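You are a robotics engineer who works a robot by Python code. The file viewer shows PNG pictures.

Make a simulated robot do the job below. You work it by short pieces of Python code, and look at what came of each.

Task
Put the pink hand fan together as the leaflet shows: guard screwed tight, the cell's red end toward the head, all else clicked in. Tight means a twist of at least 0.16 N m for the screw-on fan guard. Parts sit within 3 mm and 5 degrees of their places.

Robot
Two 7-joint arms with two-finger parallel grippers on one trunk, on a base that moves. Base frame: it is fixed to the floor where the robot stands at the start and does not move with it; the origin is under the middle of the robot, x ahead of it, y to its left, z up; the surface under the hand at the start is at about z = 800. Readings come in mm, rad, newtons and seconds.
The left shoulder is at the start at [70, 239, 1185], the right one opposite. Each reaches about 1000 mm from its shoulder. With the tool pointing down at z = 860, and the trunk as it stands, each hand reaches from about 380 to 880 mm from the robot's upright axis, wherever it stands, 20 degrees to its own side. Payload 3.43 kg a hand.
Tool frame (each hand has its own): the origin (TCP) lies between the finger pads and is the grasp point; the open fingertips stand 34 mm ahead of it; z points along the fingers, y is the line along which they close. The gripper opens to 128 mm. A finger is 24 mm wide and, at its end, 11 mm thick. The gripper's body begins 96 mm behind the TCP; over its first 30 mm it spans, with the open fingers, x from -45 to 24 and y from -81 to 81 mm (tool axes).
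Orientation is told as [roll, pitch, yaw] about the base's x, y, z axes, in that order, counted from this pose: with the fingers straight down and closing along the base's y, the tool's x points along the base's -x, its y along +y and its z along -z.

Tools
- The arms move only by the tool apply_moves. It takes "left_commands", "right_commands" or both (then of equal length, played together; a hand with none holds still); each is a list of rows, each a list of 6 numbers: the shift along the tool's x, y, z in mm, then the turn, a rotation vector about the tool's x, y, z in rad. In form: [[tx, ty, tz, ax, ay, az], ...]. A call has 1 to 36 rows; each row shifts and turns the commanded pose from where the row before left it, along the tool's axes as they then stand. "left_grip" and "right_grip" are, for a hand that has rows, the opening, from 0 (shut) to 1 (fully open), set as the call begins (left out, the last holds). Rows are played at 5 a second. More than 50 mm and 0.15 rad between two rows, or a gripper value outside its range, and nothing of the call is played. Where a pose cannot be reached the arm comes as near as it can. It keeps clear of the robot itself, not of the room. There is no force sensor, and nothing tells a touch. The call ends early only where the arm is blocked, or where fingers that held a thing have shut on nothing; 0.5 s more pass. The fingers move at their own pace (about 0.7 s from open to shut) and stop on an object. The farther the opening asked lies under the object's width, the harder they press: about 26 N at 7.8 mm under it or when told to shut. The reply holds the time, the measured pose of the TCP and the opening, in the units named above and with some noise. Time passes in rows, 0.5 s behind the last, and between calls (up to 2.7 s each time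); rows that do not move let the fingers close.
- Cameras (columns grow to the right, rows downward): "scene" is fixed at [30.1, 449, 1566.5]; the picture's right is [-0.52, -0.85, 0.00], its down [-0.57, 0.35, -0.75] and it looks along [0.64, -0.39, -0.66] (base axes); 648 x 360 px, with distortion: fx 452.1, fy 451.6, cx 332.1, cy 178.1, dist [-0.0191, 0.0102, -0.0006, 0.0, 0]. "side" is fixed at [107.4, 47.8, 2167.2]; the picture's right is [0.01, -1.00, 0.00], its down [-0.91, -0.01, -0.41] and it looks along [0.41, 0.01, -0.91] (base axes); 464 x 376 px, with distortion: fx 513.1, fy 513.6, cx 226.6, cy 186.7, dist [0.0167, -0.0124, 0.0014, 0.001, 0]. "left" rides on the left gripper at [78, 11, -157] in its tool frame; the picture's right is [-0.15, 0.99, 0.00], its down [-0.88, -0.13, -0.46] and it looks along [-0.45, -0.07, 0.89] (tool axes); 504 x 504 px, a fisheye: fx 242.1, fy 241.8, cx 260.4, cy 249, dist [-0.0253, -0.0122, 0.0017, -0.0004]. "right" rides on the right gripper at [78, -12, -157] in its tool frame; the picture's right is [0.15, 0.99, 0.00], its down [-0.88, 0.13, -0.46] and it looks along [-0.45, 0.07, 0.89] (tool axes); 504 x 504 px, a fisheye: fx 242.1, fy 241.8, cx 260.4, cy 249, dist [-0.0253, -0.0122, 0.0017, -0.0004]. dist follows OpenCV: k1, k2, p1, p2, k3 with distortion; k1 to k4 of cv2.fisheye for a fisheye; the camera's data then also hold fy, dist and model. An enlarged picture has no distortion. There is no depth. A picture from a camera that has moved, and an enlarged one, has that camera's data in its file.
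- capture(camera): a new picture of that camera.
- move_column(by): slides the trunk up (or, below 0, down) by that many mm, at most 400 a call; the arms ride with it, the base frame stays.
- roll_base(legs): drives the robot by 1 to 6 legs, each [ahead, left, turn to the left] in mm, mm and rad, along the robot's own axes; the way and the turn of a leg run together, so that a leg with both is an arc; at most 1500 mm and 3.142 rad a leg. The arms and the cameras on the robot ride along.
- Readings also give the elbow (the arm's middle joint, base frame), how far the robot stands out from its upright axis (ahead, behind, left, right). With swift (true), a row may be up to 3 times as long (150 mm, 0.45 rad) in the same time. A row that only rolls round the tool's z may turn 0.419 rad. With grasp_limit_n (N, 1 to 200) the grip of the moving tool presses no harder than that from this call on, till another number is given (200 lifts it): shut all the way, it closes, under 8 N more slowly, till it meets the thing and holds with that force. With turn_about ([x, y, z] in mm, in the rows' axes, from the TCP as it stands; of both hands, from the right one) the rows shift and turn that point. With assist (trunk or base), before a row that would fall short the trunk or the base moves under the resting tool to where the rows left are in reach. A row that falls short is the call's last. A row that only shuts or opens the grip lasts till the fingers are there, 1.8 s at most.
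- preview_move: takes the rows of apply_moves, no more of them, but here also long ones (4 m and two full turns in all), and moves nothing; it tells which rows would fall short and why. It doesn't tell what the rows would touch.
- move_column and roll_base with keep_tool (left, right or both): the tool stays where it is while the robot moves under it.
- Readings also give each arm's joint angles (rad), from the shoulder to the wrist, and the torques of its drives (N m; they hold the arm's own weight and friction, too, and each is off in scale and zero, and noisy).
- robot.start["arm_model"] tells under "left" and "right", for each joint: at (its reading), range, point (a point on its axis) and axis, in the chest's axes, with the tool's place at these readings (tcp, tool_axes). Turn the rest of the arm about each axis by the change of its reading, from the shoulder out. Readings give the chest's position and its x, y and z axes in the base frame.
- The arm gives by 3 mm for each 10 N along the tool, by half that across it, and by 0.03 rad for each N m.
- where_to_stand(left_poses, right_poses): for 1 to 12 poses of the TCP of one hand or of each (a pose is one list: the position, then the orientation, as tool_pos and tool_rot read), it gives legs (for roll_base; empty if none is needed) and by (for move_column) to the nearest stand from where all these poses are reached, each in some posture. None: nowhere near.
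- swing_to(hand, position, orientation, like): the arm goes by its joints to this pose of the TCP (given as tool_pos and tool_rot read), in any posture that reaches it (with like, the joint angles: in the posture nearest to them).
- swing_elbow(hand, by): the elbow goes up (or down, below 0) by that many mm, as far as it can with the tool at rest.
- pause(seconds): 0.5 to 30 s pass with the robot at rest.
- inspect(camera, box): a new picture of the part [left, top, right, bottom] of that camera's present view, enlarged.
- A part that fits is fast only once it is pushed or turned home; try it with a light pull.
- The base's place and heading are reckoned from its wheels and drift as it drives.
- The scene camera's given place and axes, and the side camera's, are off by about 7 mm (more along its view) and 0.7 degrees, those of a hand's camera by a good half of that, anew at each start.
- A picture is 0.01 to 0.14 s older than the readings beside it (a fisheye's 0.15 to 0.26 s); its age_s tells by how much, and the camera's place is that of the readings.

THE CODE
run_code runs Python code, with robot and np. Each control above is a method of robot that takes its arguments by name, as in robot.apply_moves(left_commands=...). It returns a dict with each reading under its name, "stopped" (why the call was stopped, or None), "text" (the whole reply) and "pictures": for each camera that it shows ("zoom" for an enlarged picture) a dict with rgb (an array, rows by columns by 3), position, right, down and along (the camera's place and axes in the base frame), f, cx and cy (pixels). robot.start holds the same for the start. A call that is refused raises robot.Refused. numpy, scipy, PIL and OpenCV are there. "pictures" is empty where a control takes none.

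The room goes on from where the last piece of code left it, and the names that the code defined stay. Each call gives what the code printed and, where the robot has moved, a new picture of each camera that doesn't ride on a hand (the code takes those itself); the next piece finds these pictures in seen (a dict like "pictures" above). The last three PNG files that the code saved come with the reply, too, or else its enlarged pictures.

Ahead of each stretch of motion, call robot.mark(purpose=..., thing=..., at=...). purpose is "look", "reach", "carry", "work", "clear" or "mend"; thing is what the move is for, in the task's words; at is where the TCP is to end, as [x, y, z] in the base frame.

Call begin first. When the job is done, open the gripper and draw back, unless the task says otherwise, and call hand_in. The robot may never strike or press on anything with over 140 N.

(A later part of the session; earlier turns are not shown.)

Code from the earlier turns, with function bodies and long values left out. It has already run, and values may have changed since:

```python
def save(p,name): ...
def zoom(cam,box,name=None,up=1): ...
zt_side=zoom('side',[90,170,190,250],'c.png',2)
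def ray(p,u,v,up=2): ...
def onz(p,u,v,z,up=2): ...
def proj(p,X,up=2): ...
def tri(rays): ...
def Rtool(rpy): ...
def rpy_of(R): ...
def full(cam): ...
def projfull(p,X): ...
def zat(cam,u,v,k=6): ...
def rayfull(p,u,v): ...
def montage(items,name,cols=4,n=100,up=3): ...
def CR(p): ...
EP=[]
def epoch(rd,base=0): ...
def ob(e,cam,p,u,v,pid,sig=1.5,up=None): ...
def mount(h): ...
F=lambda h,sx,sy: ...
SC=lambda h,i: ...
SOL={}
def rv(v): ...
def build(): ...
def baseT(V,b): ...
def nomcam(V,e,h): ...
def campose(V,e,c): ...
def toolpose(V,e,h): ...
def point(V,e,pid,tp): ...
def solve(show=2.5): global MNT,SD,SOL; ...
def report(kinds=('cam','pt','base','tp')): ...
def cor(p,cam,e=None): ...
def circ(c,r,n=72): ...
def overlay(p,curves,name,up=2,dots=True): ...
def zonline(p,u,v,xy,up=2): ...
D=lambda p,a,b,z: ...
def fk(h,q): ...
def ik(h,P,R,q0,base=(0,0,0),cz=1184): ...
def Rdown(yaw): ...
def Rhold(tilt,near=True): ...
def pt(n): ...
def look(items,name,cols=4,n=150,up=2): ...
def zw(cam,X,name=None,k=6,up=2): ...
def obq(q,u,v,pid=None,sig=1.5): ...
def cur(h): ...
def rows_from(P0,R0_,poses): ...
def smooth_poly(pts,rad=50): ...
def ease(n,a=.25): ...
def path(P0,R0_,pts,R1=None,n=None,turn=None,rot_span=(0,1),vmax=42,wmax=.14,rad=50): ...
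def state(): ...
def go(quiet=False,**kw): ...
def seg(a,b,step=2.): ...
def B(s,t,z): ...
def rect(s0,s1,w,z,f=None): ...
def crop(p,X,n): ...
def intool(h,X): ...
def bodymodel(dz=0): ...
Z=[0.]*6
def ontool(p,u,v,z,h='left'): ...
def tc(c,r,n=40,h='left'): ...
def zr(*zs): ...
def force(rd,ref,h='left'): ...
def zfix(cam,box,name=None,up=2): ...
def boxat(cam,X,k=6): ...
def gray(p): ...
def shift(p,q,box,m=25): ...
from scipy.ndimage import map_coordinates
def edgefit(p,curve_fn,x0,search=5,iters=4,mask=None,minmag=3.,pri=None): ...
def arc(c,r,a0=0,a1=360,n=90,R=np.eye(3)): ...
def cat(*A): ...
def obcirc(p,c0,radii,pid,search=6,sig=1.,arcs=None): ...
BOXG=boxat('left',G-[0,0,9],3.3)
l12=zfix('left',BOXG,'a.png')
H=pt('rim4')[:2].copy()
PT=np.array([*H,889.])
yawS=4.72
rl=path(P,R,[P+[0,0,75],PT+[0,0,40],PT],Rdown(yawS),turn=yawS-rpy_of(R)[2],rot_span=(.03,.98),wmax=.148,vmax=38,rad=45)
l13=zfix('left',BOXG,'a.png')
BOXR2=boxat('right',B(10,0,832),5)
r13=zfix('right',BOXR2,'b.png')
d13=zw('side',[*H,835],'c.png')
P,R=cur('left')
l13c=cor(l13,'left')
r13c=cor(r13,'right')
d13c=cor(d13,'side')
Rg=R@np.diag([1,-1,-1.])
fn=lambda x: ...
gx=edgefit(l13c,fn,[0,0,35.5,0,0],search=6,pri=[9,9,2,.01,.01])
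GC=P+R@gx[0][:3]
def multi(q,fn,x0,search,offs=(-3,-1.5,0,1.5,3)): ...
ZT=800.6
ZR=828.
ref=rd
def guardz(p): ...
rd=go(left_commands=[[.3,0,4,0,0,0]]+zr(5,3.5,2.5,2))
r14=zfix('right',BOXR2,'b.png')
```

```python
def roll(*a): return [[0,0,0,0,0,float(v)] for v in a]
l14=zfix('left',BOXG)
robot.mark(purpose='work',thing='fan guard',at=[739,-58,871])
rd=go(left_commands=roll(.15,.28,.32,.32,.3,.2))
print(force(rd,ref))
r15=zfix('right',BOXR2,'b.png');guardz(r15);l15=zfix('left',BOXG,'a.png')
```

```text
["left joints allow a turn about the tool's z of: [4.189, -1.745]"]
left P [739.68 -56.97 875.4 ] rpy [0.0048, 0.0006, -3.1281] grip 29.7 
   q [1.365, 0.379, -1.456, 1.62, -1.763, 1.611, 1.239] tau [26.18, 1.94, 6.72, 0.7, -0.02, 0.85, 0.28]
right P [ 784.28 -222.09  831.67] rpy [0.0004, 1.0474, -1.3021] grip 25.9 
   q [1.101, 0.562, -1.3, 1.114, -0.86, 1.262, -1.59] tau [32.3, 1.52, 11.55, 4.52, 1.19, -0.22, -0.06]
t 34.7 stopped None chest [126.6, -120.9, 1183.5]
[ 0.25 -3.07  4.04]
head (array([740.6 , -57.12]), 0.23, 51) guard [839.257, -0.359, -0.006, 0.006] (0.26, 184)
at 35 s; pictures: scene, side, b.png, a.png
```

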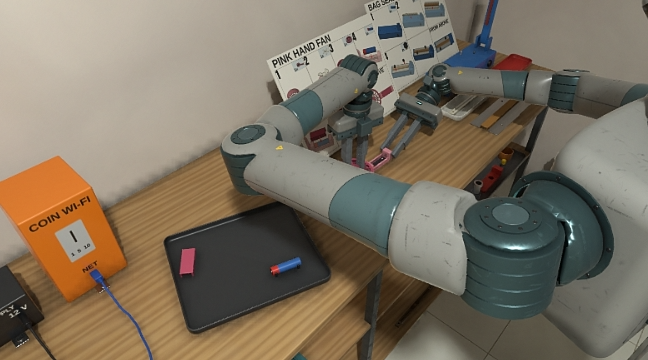

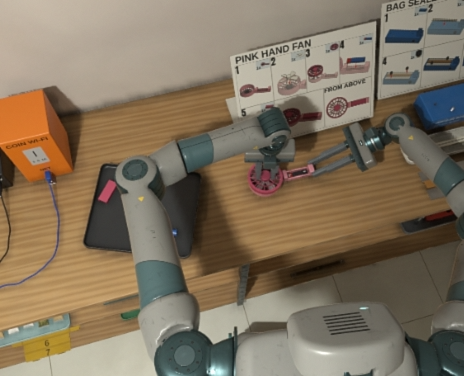

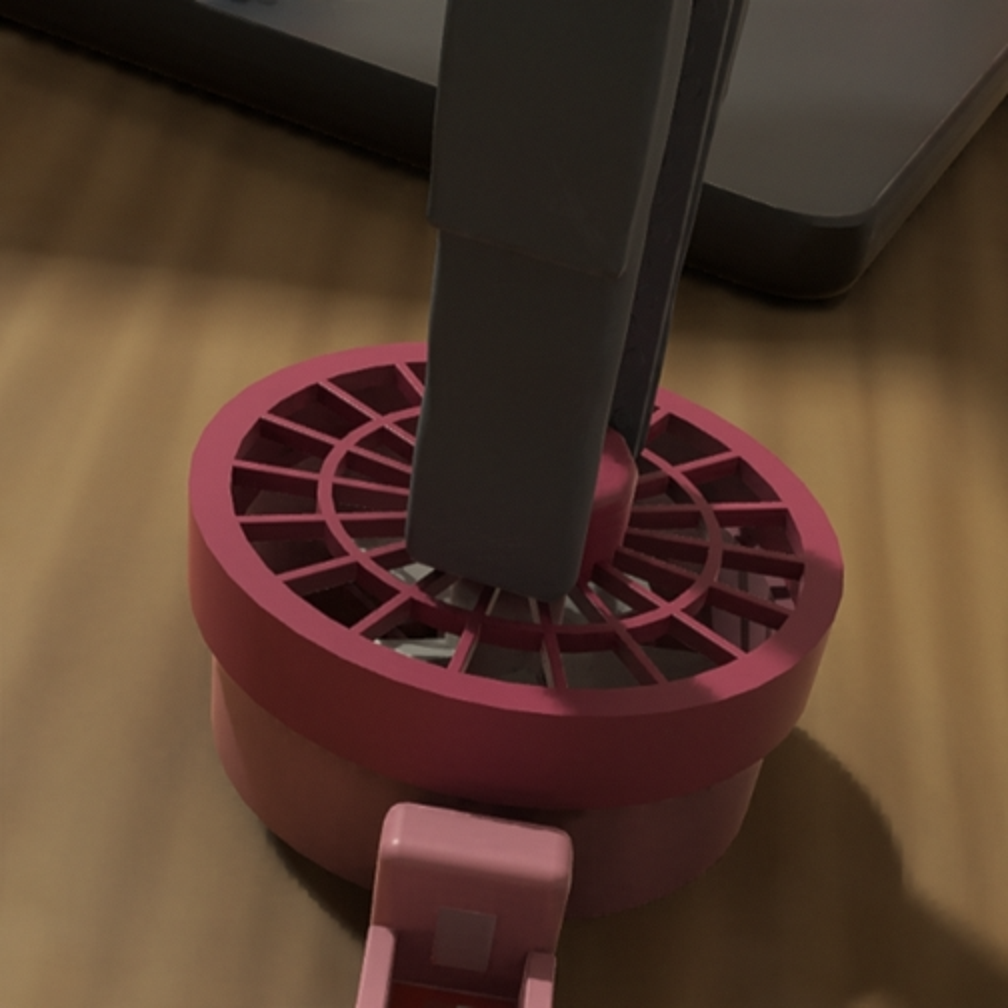

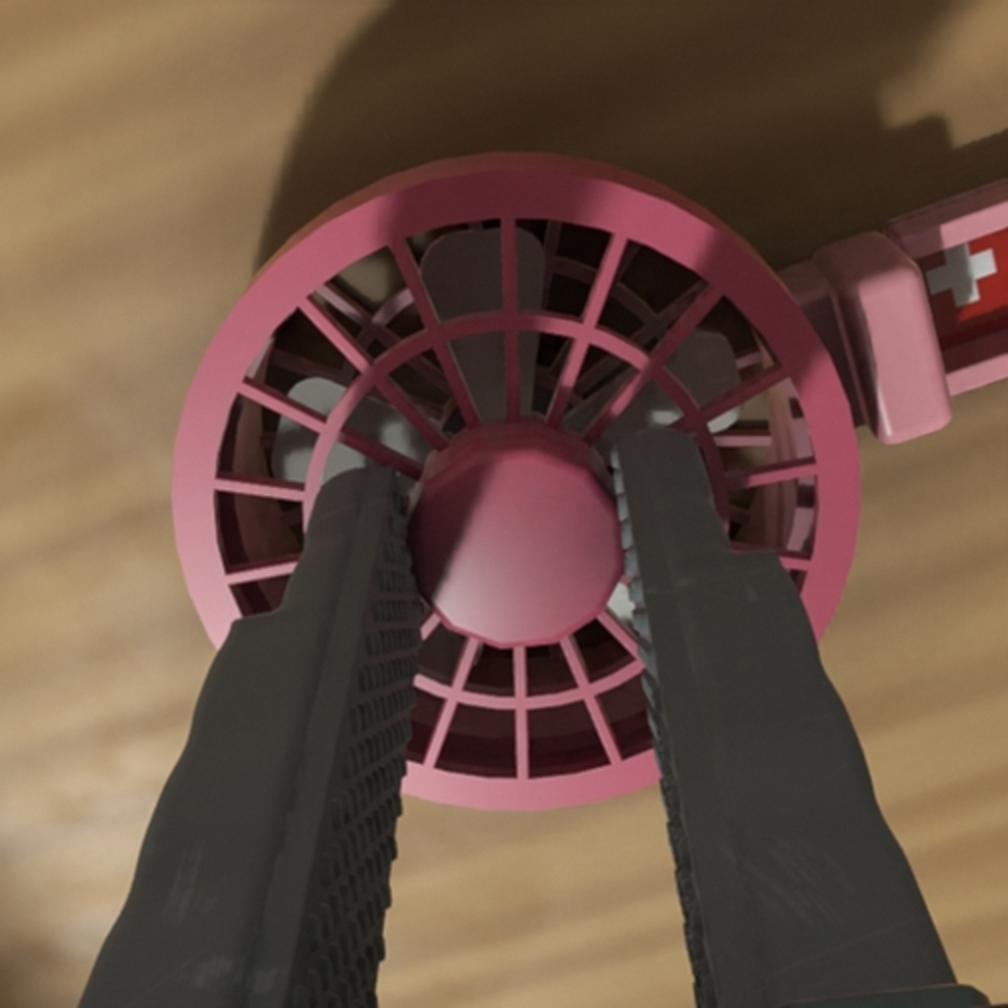

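```python
tau7=lambda rd:rd['left_joint torques'][6]
prev=r15
for i in range(2):
    rd=go(left_commands=[[0,0,1.,0,0,.14]]+roll(.28,.35,.35,.35,.33,.2),grasp_limit_n=13,quiet=True)
    p=zfix('right',BOXR2,'b.png');guardz(p)
    print(tau7(rd),rd['left_grip_width'],rd['left_joint angles'][6],force(rd,ref),shift(prev,p,(180,360,300,480)));prev=p
    if tau7(rd)<.18 or rd['stopped']: break
state();l16=zfix('left',BOXG,'a.png')
```

```text
["left joints allow a turn about the tool's z of: [2.094, -3.84]"]
head (array([740.63, -57.16]), 0.19, 53) guard [839.548, -0.08, 0.022, 0.007] (0.26, 165)
0.35 30.0 -0.754 [-0.04 -4.12  4.17] [-6.58 14.79  0.97]
["left joints allow a turn about the tool's z of: [0.175, -5.76]"]
head (array([740.62, -57.17]), 0.25, 53) guard [837.26, -0.247, -0.007, 0.004] (0.3, 194)
0.27 30.0 -2.742 [-0.74 -0.87  4.04] [-10.13  20.09   0.96]
left P [739.73 -57.32 871.65] rpy [-0.0031, -0.0016, -0.8456] grip 30.0 
   q [1.48, 0.38, -1.635, 1.618, -1.66, 1.473, -2.742] tau [26.47, 0.92, 7.26, 0.65, -0.03, 0.19, 0.27]
right P [ 783.39 -222.54  831.89] rpy [0.0021, 1.0464, -1.3032] grip 25.9 
   q [1.1, 0.562, -1.3, 1.112, -0.86, 1.26, -1.59] tau [32.04, 1.86, 12.18, 5.53, 1.29, -0.25, -0.01]
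t 38.8 stopped None chest [126.6, -120.7, 1183.9]
at 39 s; pictures: scene, side, b.png, a.png
```

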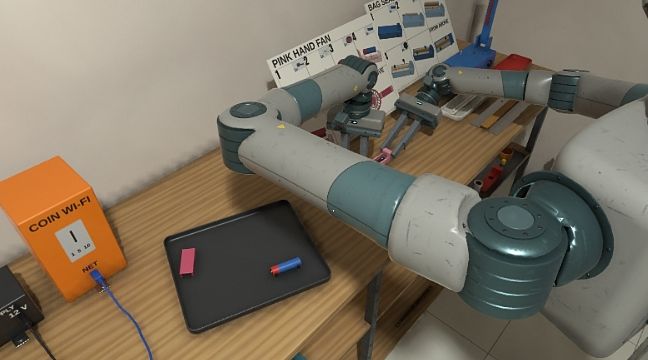

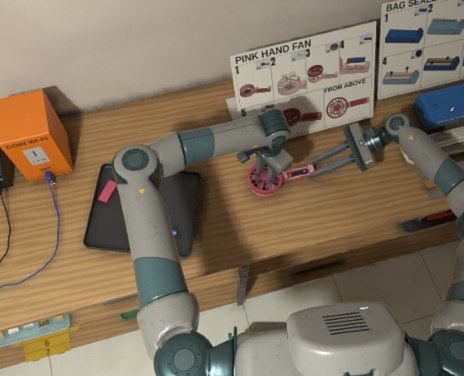

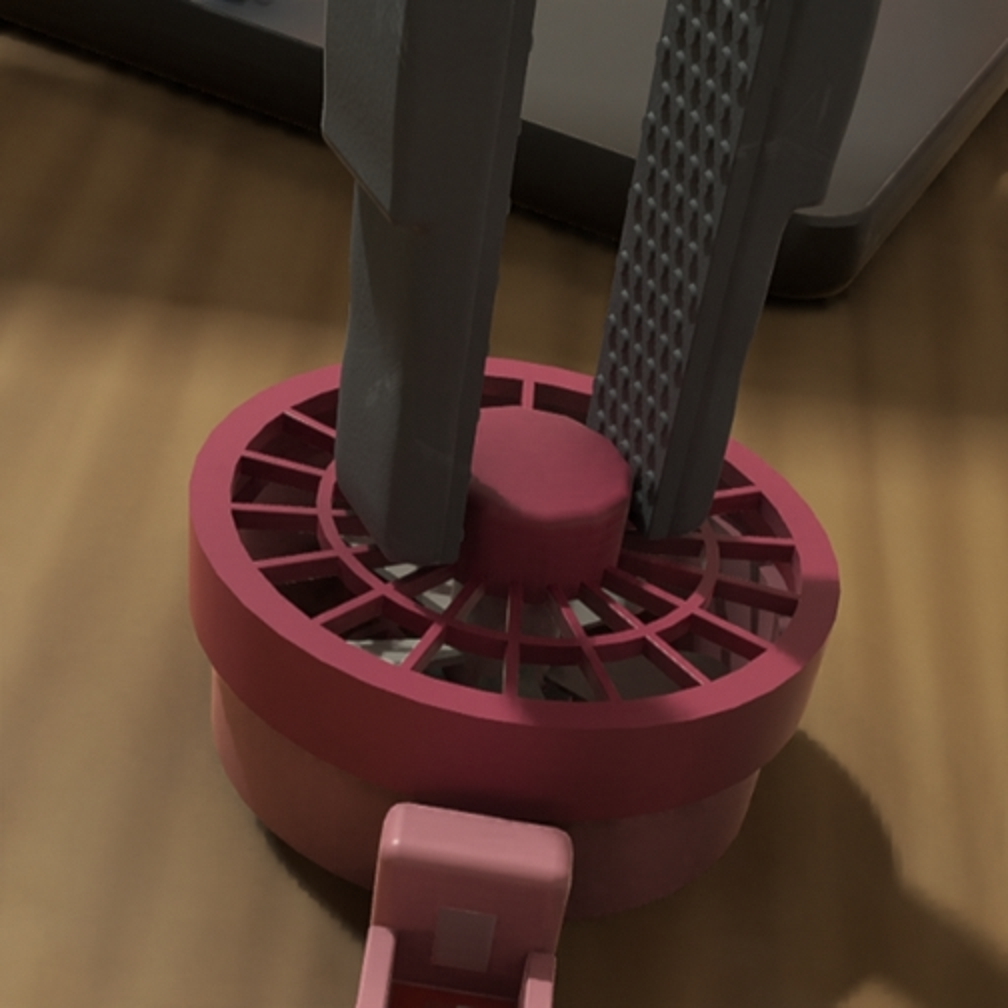

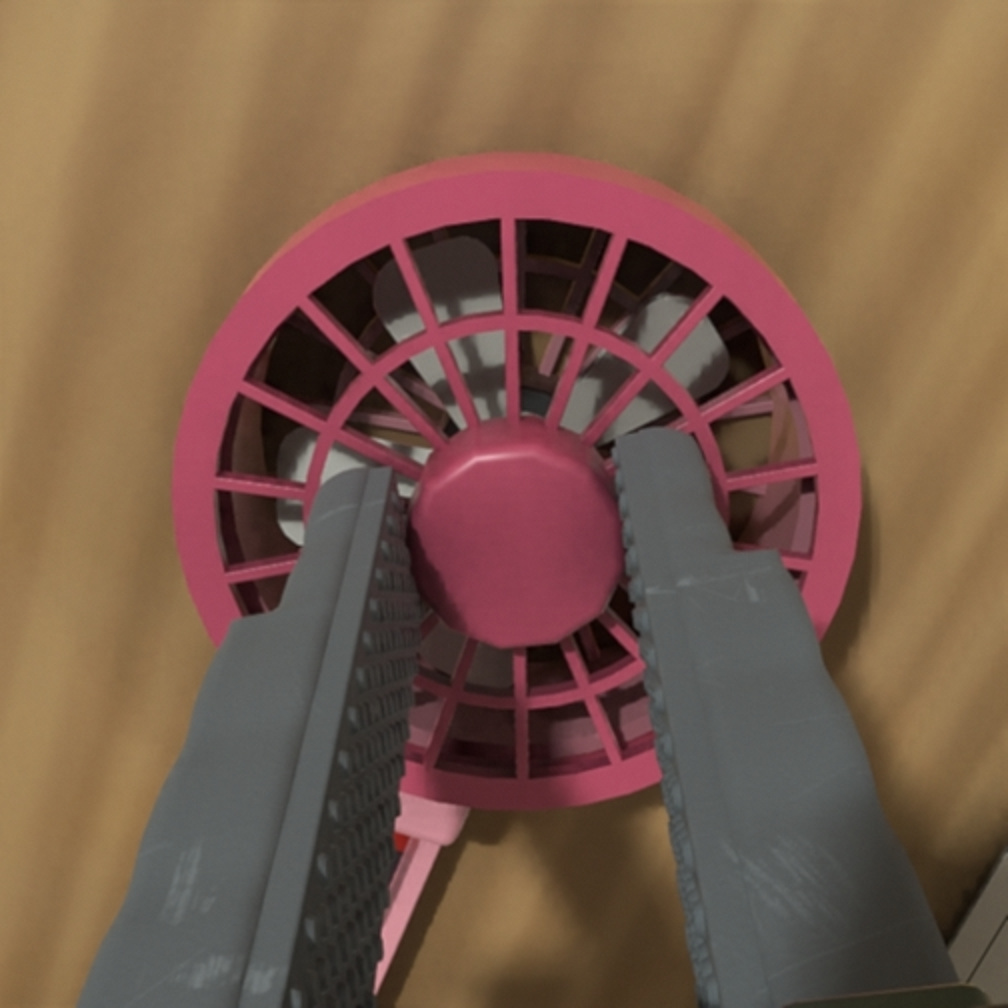

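```python
def regrip(up,deg):
    robot.mark(purpose='reach',thing='fan guard',at=[739,-58,round(float(cur('left')[0][2]))])
    go(left_commands=zr(-up),quiet=True)
    a=np.radians(deg);n=int(np.ceil(a/.34));s=np.diff(np.r_[0,ease(n,.15)])*a
    rd=go(left_commands=[Z]+roll(*(-s)),left_grip=42/128,quiet=True);print(tau7(rd),rd['left_joint angles'])
    return rd
ref=regrip(2.7,300)
l17=zfix('left',BOXG,'a.png');r17=zfix('right',BOXR2,'b.png');guardz(r17)
```

```text
["left joints allow a turn about the tool's z of: [0.175, -5.76]"]
["left joints allow a turn about the tool's z of: [5.411, -0.524]"]
0.34 [1.323, 0.372, -1.395, 1.618, -1.801, 1.662, 2.466]
head (array([740.61, -57.21]), 0.24, 54) guard [837.272, 0.351, -0.006, -0.007] (0.47, 197)
at 43 s; pictures: scene, side, a.png, b.png
```

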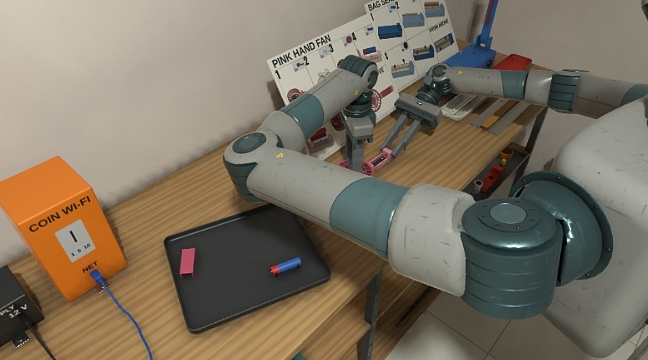

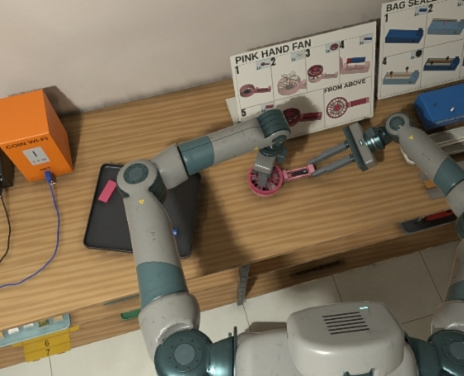

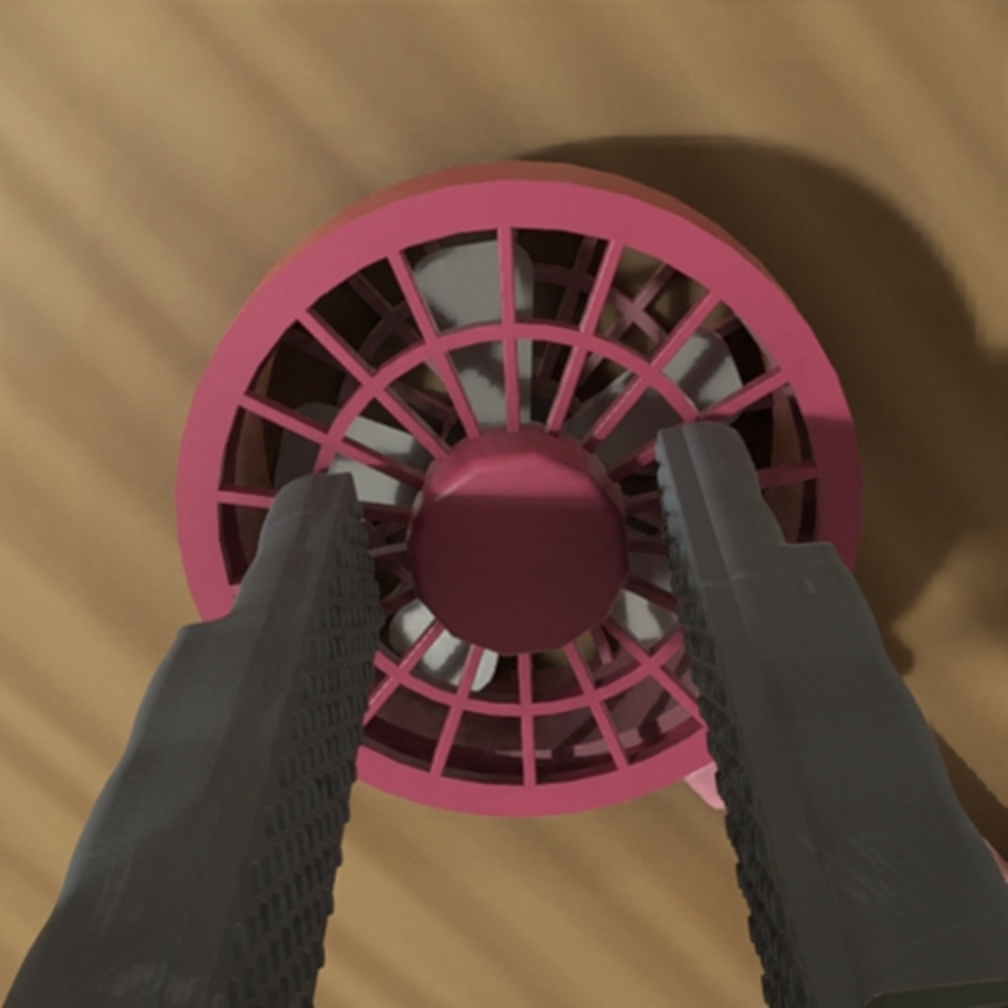

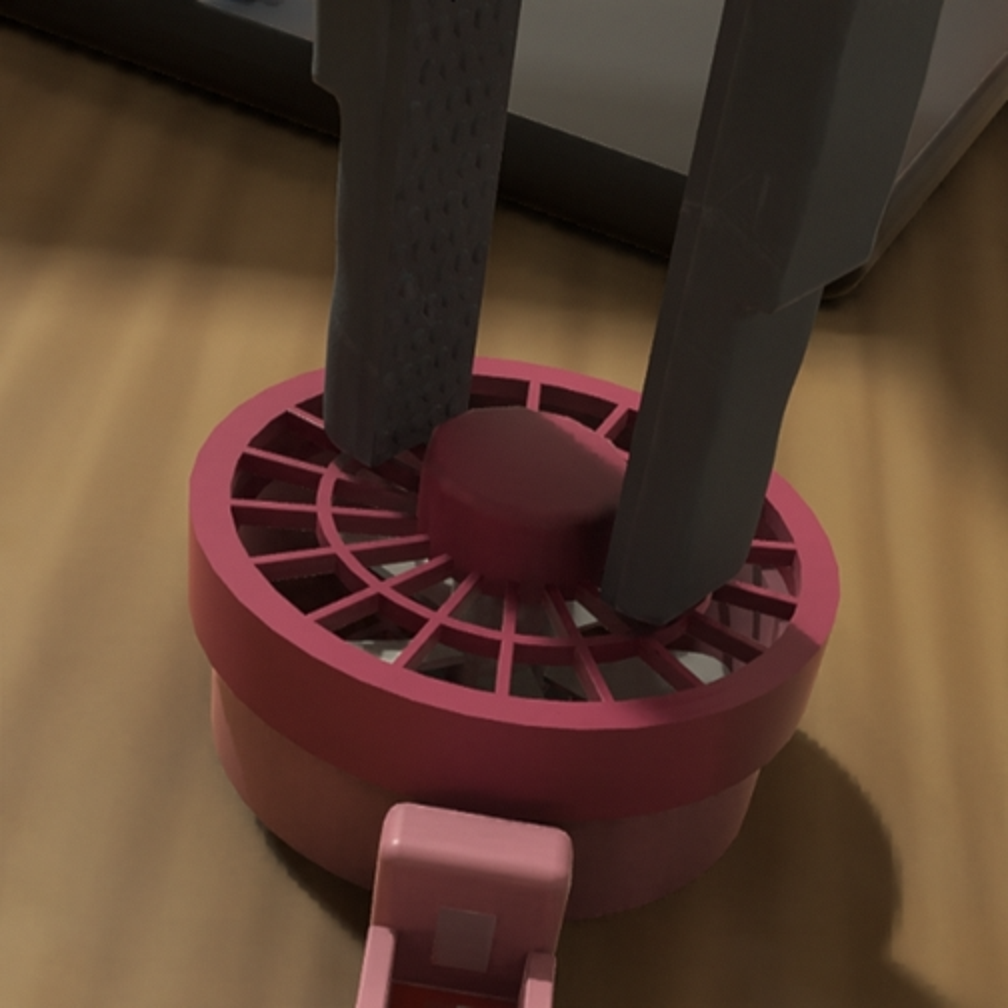

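```python
robot.mark(purpose='work',thing='fan guard',at=[739,-58,869])
rd=go(left_commands=[[-1.,.3,0,0,0,.02],Z,Z],left_grip=0,grasp_limit_n=13,quiet=True);print(rd['left_grip_width'],tau7(rd))
l18=zfix('left',BOXG)
def spoke_angle(p):
    q=dict(l13c);q['rgb']=p['rgb'];P,R=toolpose(SOL,l13['e'],'left');t=np.radians(np.arange(-80,80,.25));im=np.asarray(p['rgb']).astype(float);im=im[...,0]-im[...,1]
    acc=0
    for r in np.arange(33,41,1.):
        uv=proj(q,P+np.c_[r*np.cos(t),r*np.sin(t),36.5+0*t]@R.T,1);v=map_coordinates(im,[uv[:,1],uv[:,0]],order=1);acc+=((v-v.mean())*np.exp(18j*t)).sum()
    return round(float(np.degrees(np.angle(acc))/18),2)
print('spokes',[spoke_angle(p) for p in (l13,l14,l15,l16,l17,l18)])
def screw(steps):
    for i in range(steps):
        rd=go(left_commands=[[0,0,.9,0,0,.14]]+roll(.27,.3,.3,.3,.27,.18),quiet=True)
        p=zfix('right',BOXR2,'b.png');guardz(p);l=zfix('left',BOXG,'a.png')
        print('tau7',tau7(rd),'w',rd['left_grip_width'],'q7',rd['left_joint angles'][6],force(rd,ref),'spokes',spoke_angle(l))
        if tau7(rd)<.2 or rd['stopped'] or abs(spoke_angle(l)-spoke_angle(l18))>1.5: break
    state();return rd
rd=screw(3)
```

```text
["left joints allow a turn about the tool's z of: [5.411, -0.524]"]
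30.3 0.3
spokes [6.32, 6.45, 6.24, 6.66, 5.55, 5.13]
["left joints allow a turn about the tool's z of: [3.665, -2.269]"]
head (array([740.64, -57.21]), 0.24, 42) guard [836.273, -0.025, -0.011, -0.002] (0.51, 220)
tau7 0.28 w 30.3 q7 0.7 [ 0.05 -1.61 -0.89] spokes 5.33
["left joints allow a turn about the tool's z of: [1.92, -4.189]"]
head (array([740.62, -57.22]), 0.19, 57) guard [835.676, -0.32, -0.005, 0.007] (0.32, 181)
tau7 0.17 w 30.3 q7 -1.045 [ 0.28 -1.73 -0.79] spokes 5.6
left P [739.75 -57.21 871.9 ] rpy [-0.0001, 0.0012, 0.8515] grip 30.3 
   q [1.44, 0.379, -1.578, 1.62, -1.698, 1.52, -1.045] tau [28.32, -0.23, 8.43, 0.97, 0.24, 0.61, 0.17]
right P [ 783.   -222.36  831.67] rpy [0.0009, 1.0473, -1.3036] grip 25.9 
   q [1.101, 0.562, -1.3, 1.115, -0.86, 1.262, -1.588] tau [31.77, 2.33, 12.34, 4.89, 1.18, -0.32, -0.1]
t 48.7 stopped None chest [127.0, -120.7, 1183.1]
at 49 s; pictures: scene, side, b.png, a.png
```

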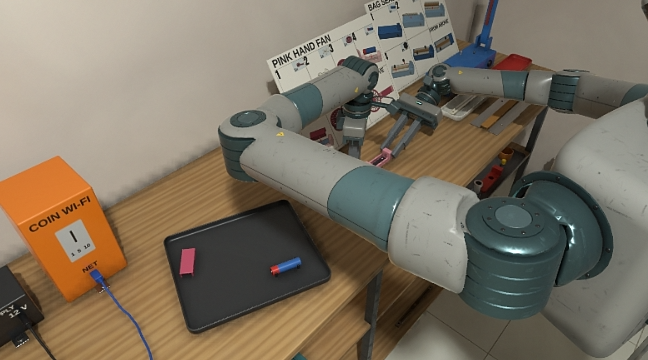

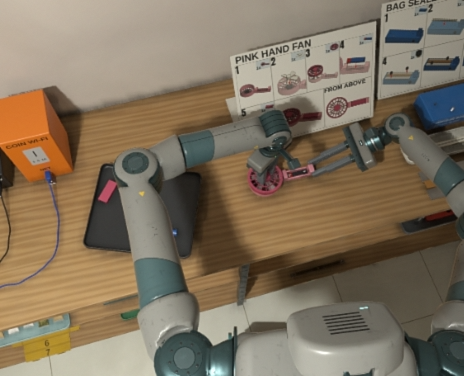

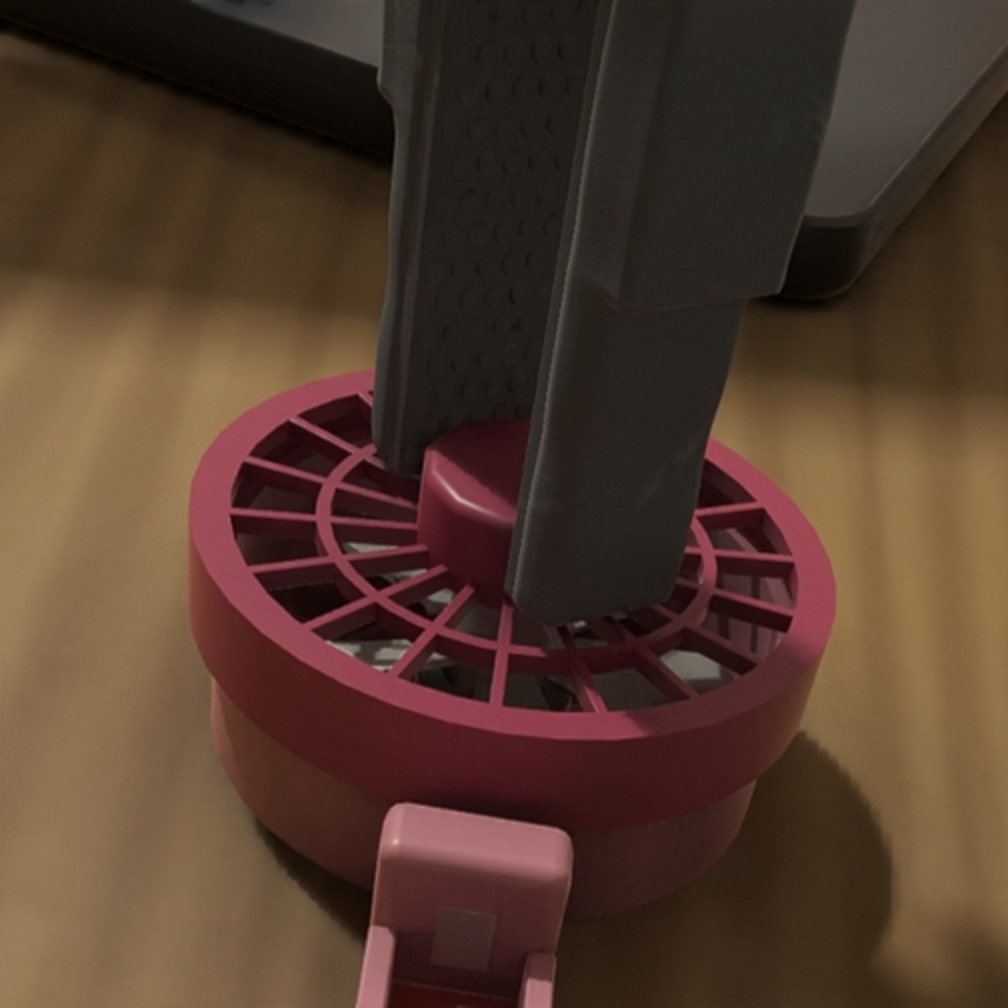

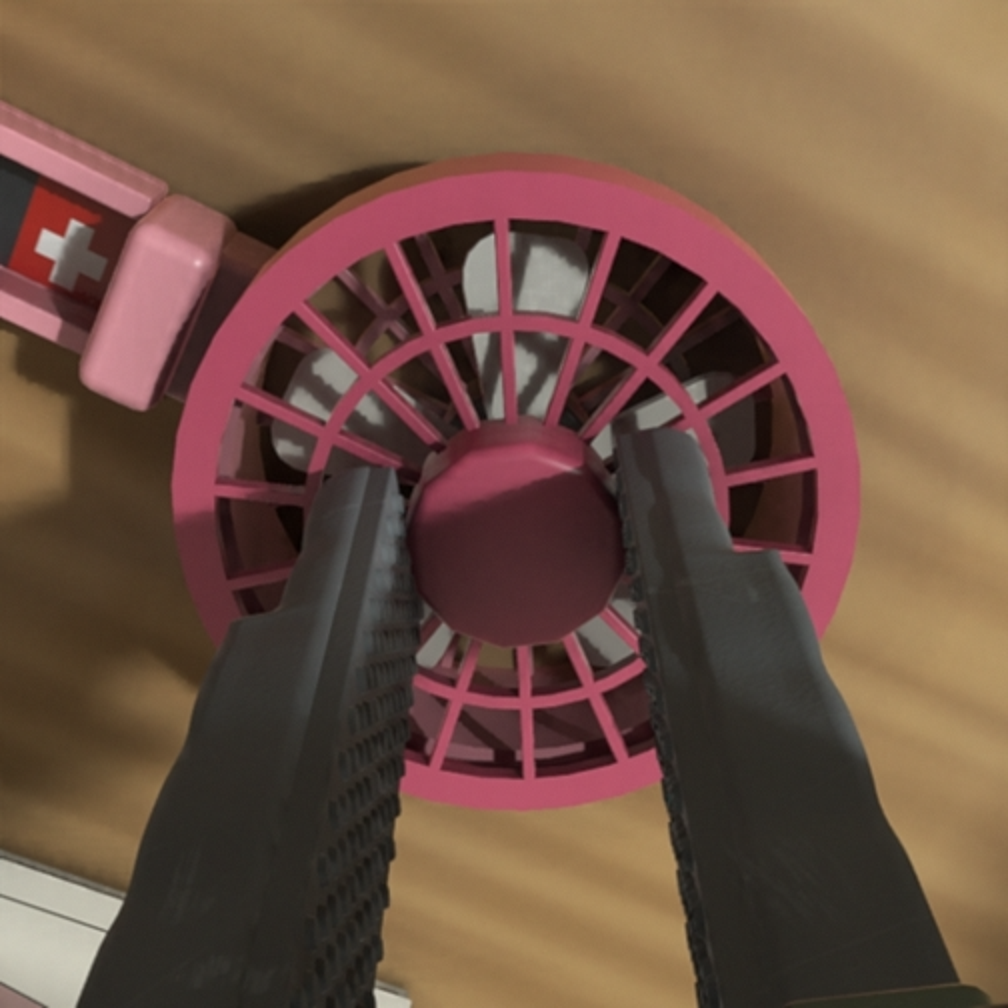

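```python
def step(*a,dz=0):
    rd=go(left_commands=[[0,0,dz,0,0,a[0]]]+roll(*a[1:]),quiet=True)
    p=zfix('right',BOXR2,'b.png');guardz(p);l=zfix('left',BOXG,'a.png')
    print('tau7',tau7(rd),'w',rd['left_grip_width'],'q7',rd['left_joint angles'][6],force(rd,ref),'spokes',spoke_angle(l),'right',rd['right_joint torques'],'tray',shift(r17,p,(760,200,1000,320)))
    return rd,p,l
rd,r19,l19=step(.1,.12,.1,dz=.3)
```

```text
["left joints allow a turn about the tool's z of: [1.571, -4.363]"]
head (array([740.61, -57.22]), 0.23, 51) guard [835.623, -0.364, -0.005, 0.008] (0.3, 187)
tau7 0.06 w 30.1 q7 -1.365 [ 1.32 -0.41 -0.94] spokes -2.48 right [32.85, 0.86, 12.32, 4.51, 1.26, -0.88, 0.04] tray [-2.61  5.36  0.61]
at 50 s; pictures: scene, side, b.png, a.png
```

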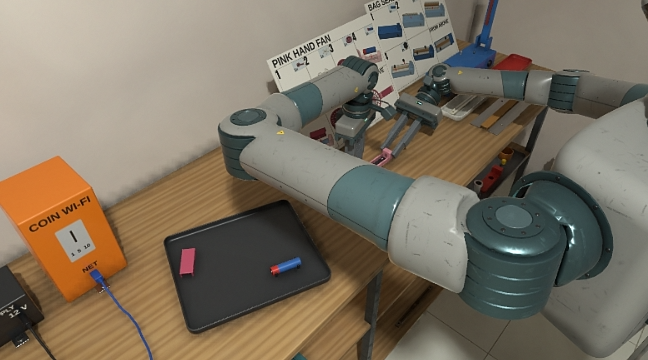

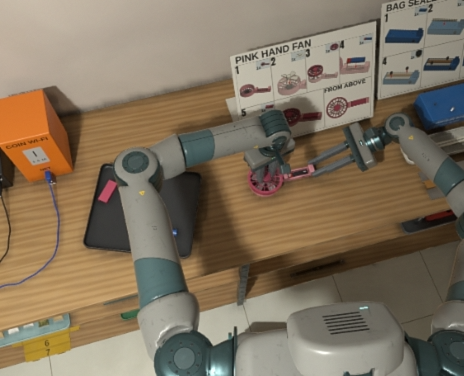

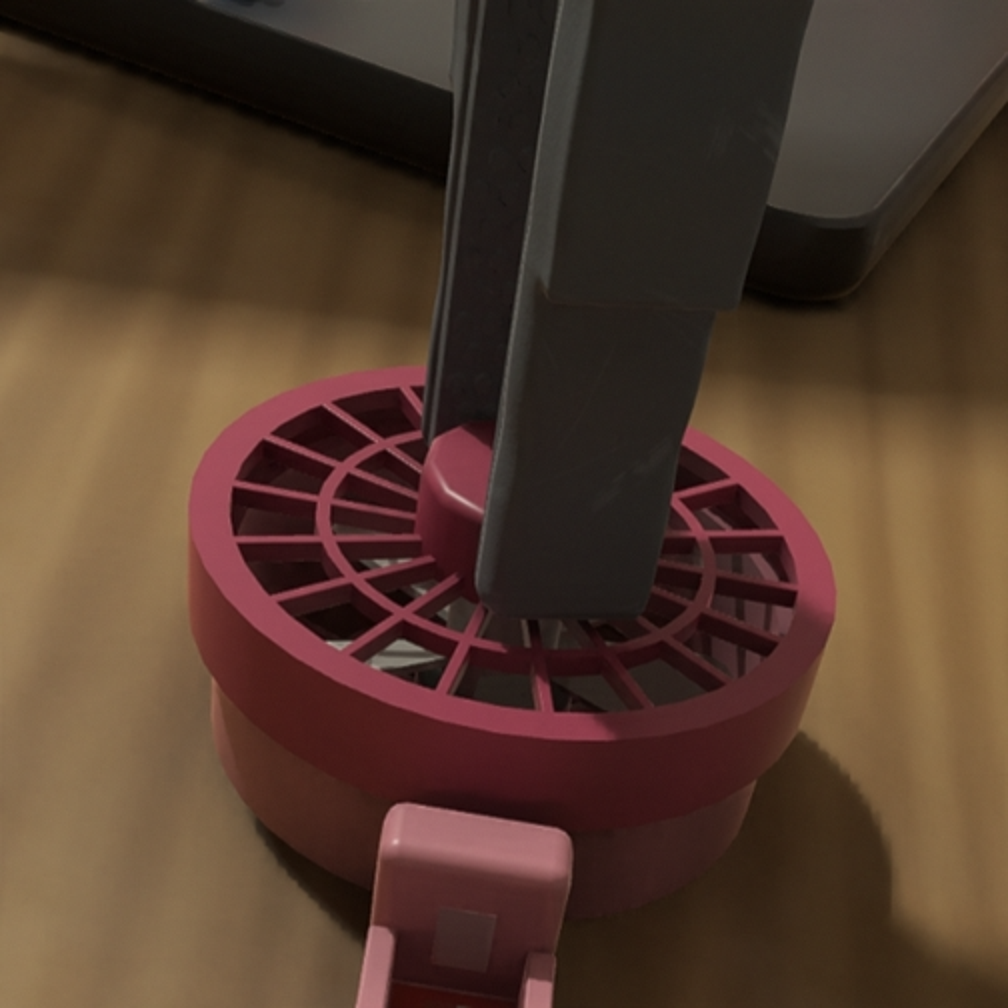

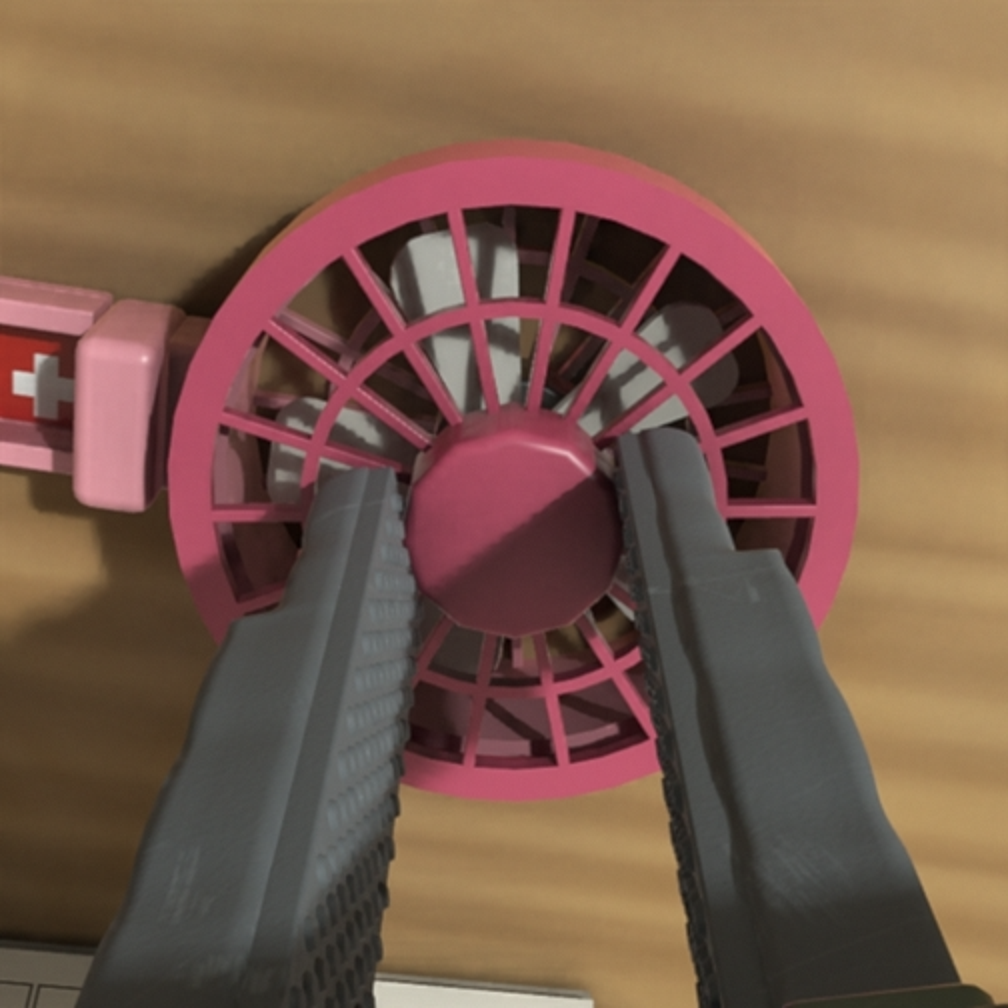

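```python
rd=go(left_commands=[Z]+roll(.07,.08,.06),grasp_limit_n=18,quiet=True)
p=zfix('right',BOXR2,'b.png');guardz(p);l=zfix('left',BOXG,'a.png')
print('tau7',tau7(rd),'w',rd['left_grip_width'],'q7',rd['left_joint angles'][6],force(rd,ref),'spokes',spoke_angle(l))
free=[tau7(e['rd']) for e in EP[:16]];print(np.mean(free),np.std(free));state()
```

```text
["left joints allow a turn about the tool's z of: [1.396, -4.712]"]
head (array([740.62, -57.2 ]), 0.23, 51) guard [835.297, 0.045, -0.009, -0.002] (0.5, 225)
tau7 0.02 w 30.0 q7 -1.569 [ 1.26 -0.52 -0.81] spokes -4.7
0.3325 0.03307189138830738
left P [740.2  -57.5  871.78] rpy [-0.0017, 0.0005, 0.3257] grip 30.0 
   q [1.461, 0.379, -1.609, 1.62, -1.682, 1.494, -1.569] tau [27.86, -1.11, 8.69, 1.51, 0.59, 0.39, 0.02]
right P [ 782.62 -222.78  831.6 ] rpy [-0.002, 1.0478, -1.3034] grip 25.9 
   q [1.101, 0.562, -1.3, 1.112, -0.86, 1.264, -1.592] tau [32.06, 1.78, 12.22, 4.8, 1.2, -0.96, 0.01]
t 51.1 stopped None chest [127.0, -120.7, 1183.8]
at 51 s; pictures: scene, side, b.png, a.png
```

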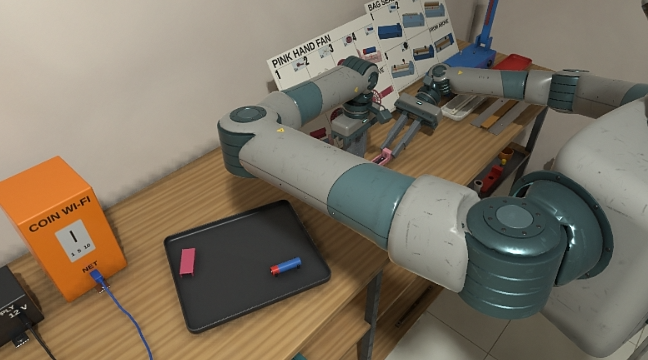

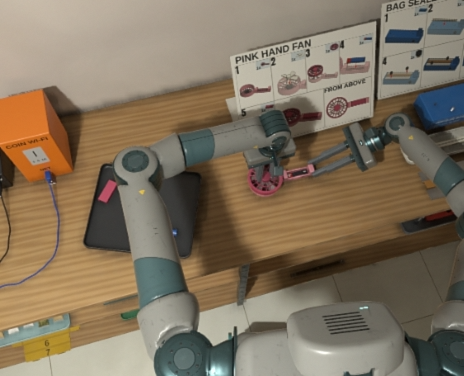

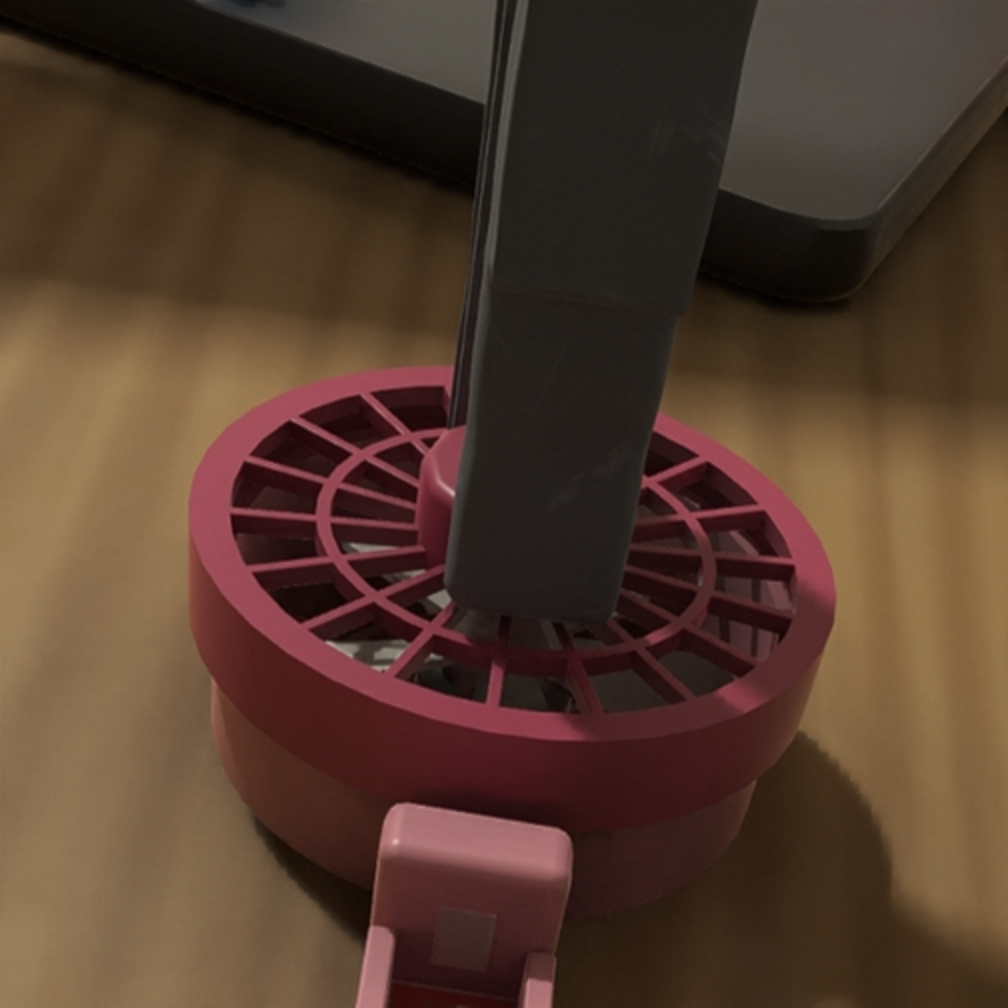

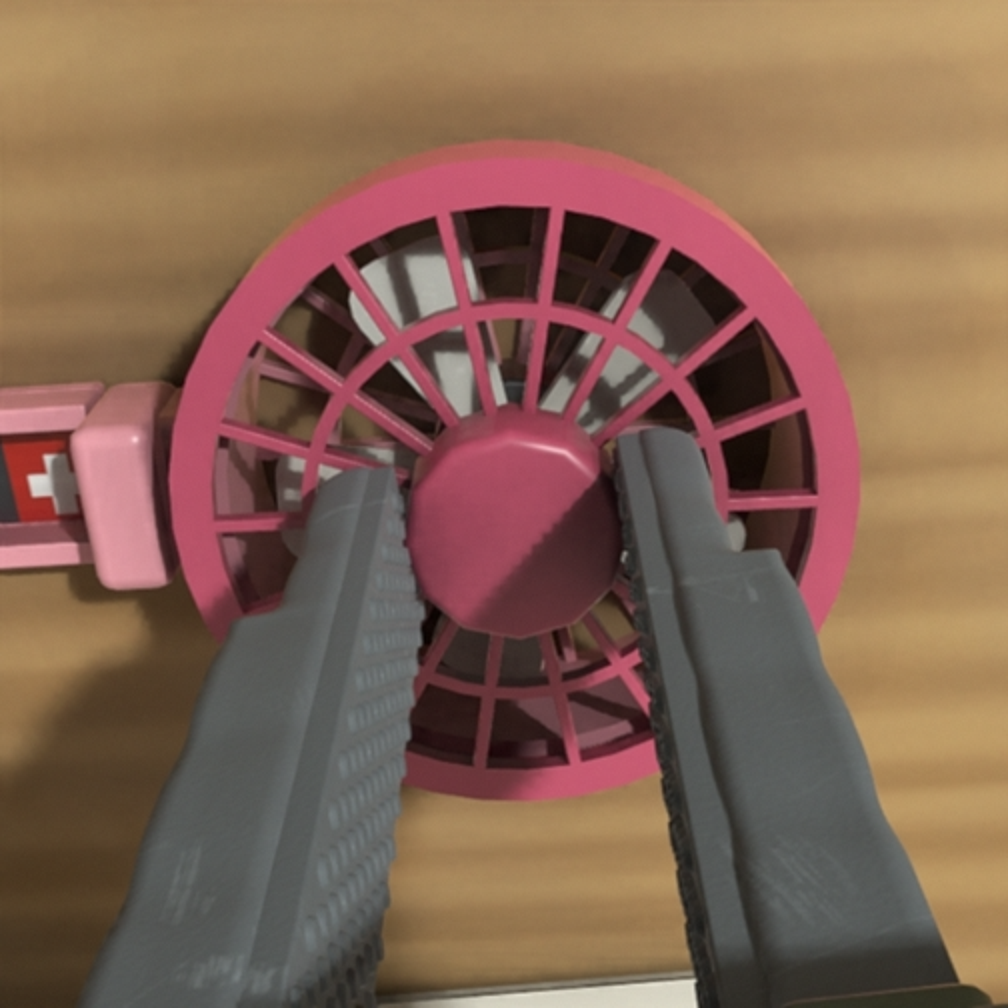

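```python
td=cor(zt_side,'side');a,b=onz(td,588,568,812.7),onz(td,806,591,812.7);C=(a+b)/2;aC=np.arctan2(*(b-a)[1::-1]);print(C,np.degrees(aC))
P,R=cur('left');PC=C+[0,0,34+25];yawC=aC+np.pi
robot.mark(purpose='clear',thing='fan guard',at=(P+[0,0,40]).round().tolist())
rl=[Z]+path(P,R,[P+[0,0,55],PC+[0,0,50],PC],Rdown(yawC),rot_span=(.06,.95),vmax=38,rad=40)
print(len(rl))
robot.mark(purpose='reach',thing='cell',at=PC.round().tolist())
rd=go(left_commands=rl,left_grip=40/128)
print('want',PC,yawC)
l20=zw('left',C,'a.png',k=5);r20=zw('right',C+[0,0,10],'b.png');r20h=zfix('right',BOXR2,'c.png');guardz(r20h)
d20=zw('side',C);s20=zw('scene',C)
```

```text
[579.27 222.92 812.7 ] -95.66939105314451
15
["left joints allow a turn about the tool's z of: [2.269, -3.491]"]
left P [580.15 224.94 871.22] rpy [0.0011, 0.0034, 1.4613] grip 39.7 
   q [1.414, 1.157, -1.609, 2.218, -1.733, 1.461, -0.609] tau [16.48, 1.73, 8.01, 1.82, 0.15, 0.15, 0.37]
right P [ 782.41 -222.14  832.21] rpy [-0.0006, 1.0468, -1.2996] grip 25.9 
   q [1.101, 0.559, -1.3, 1.105, -0.859, 1.269, -1.593] tau [31.77, 0.84, 11.78, 4.84, 1.36, -0.44, -0.06]
t 55.5 stopped None chest [125.6, -118.7, 1183.5]
want [579.27 222.92 871.7 ] 1.471846786334416
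head (array([740.63, -57.27]), 0.23, 57) guard [835.333, -0.175, -0.009, 0.0] (0.46, 234)
at 55 s; pictures: scene, side, a.png, b.png, c.png
```

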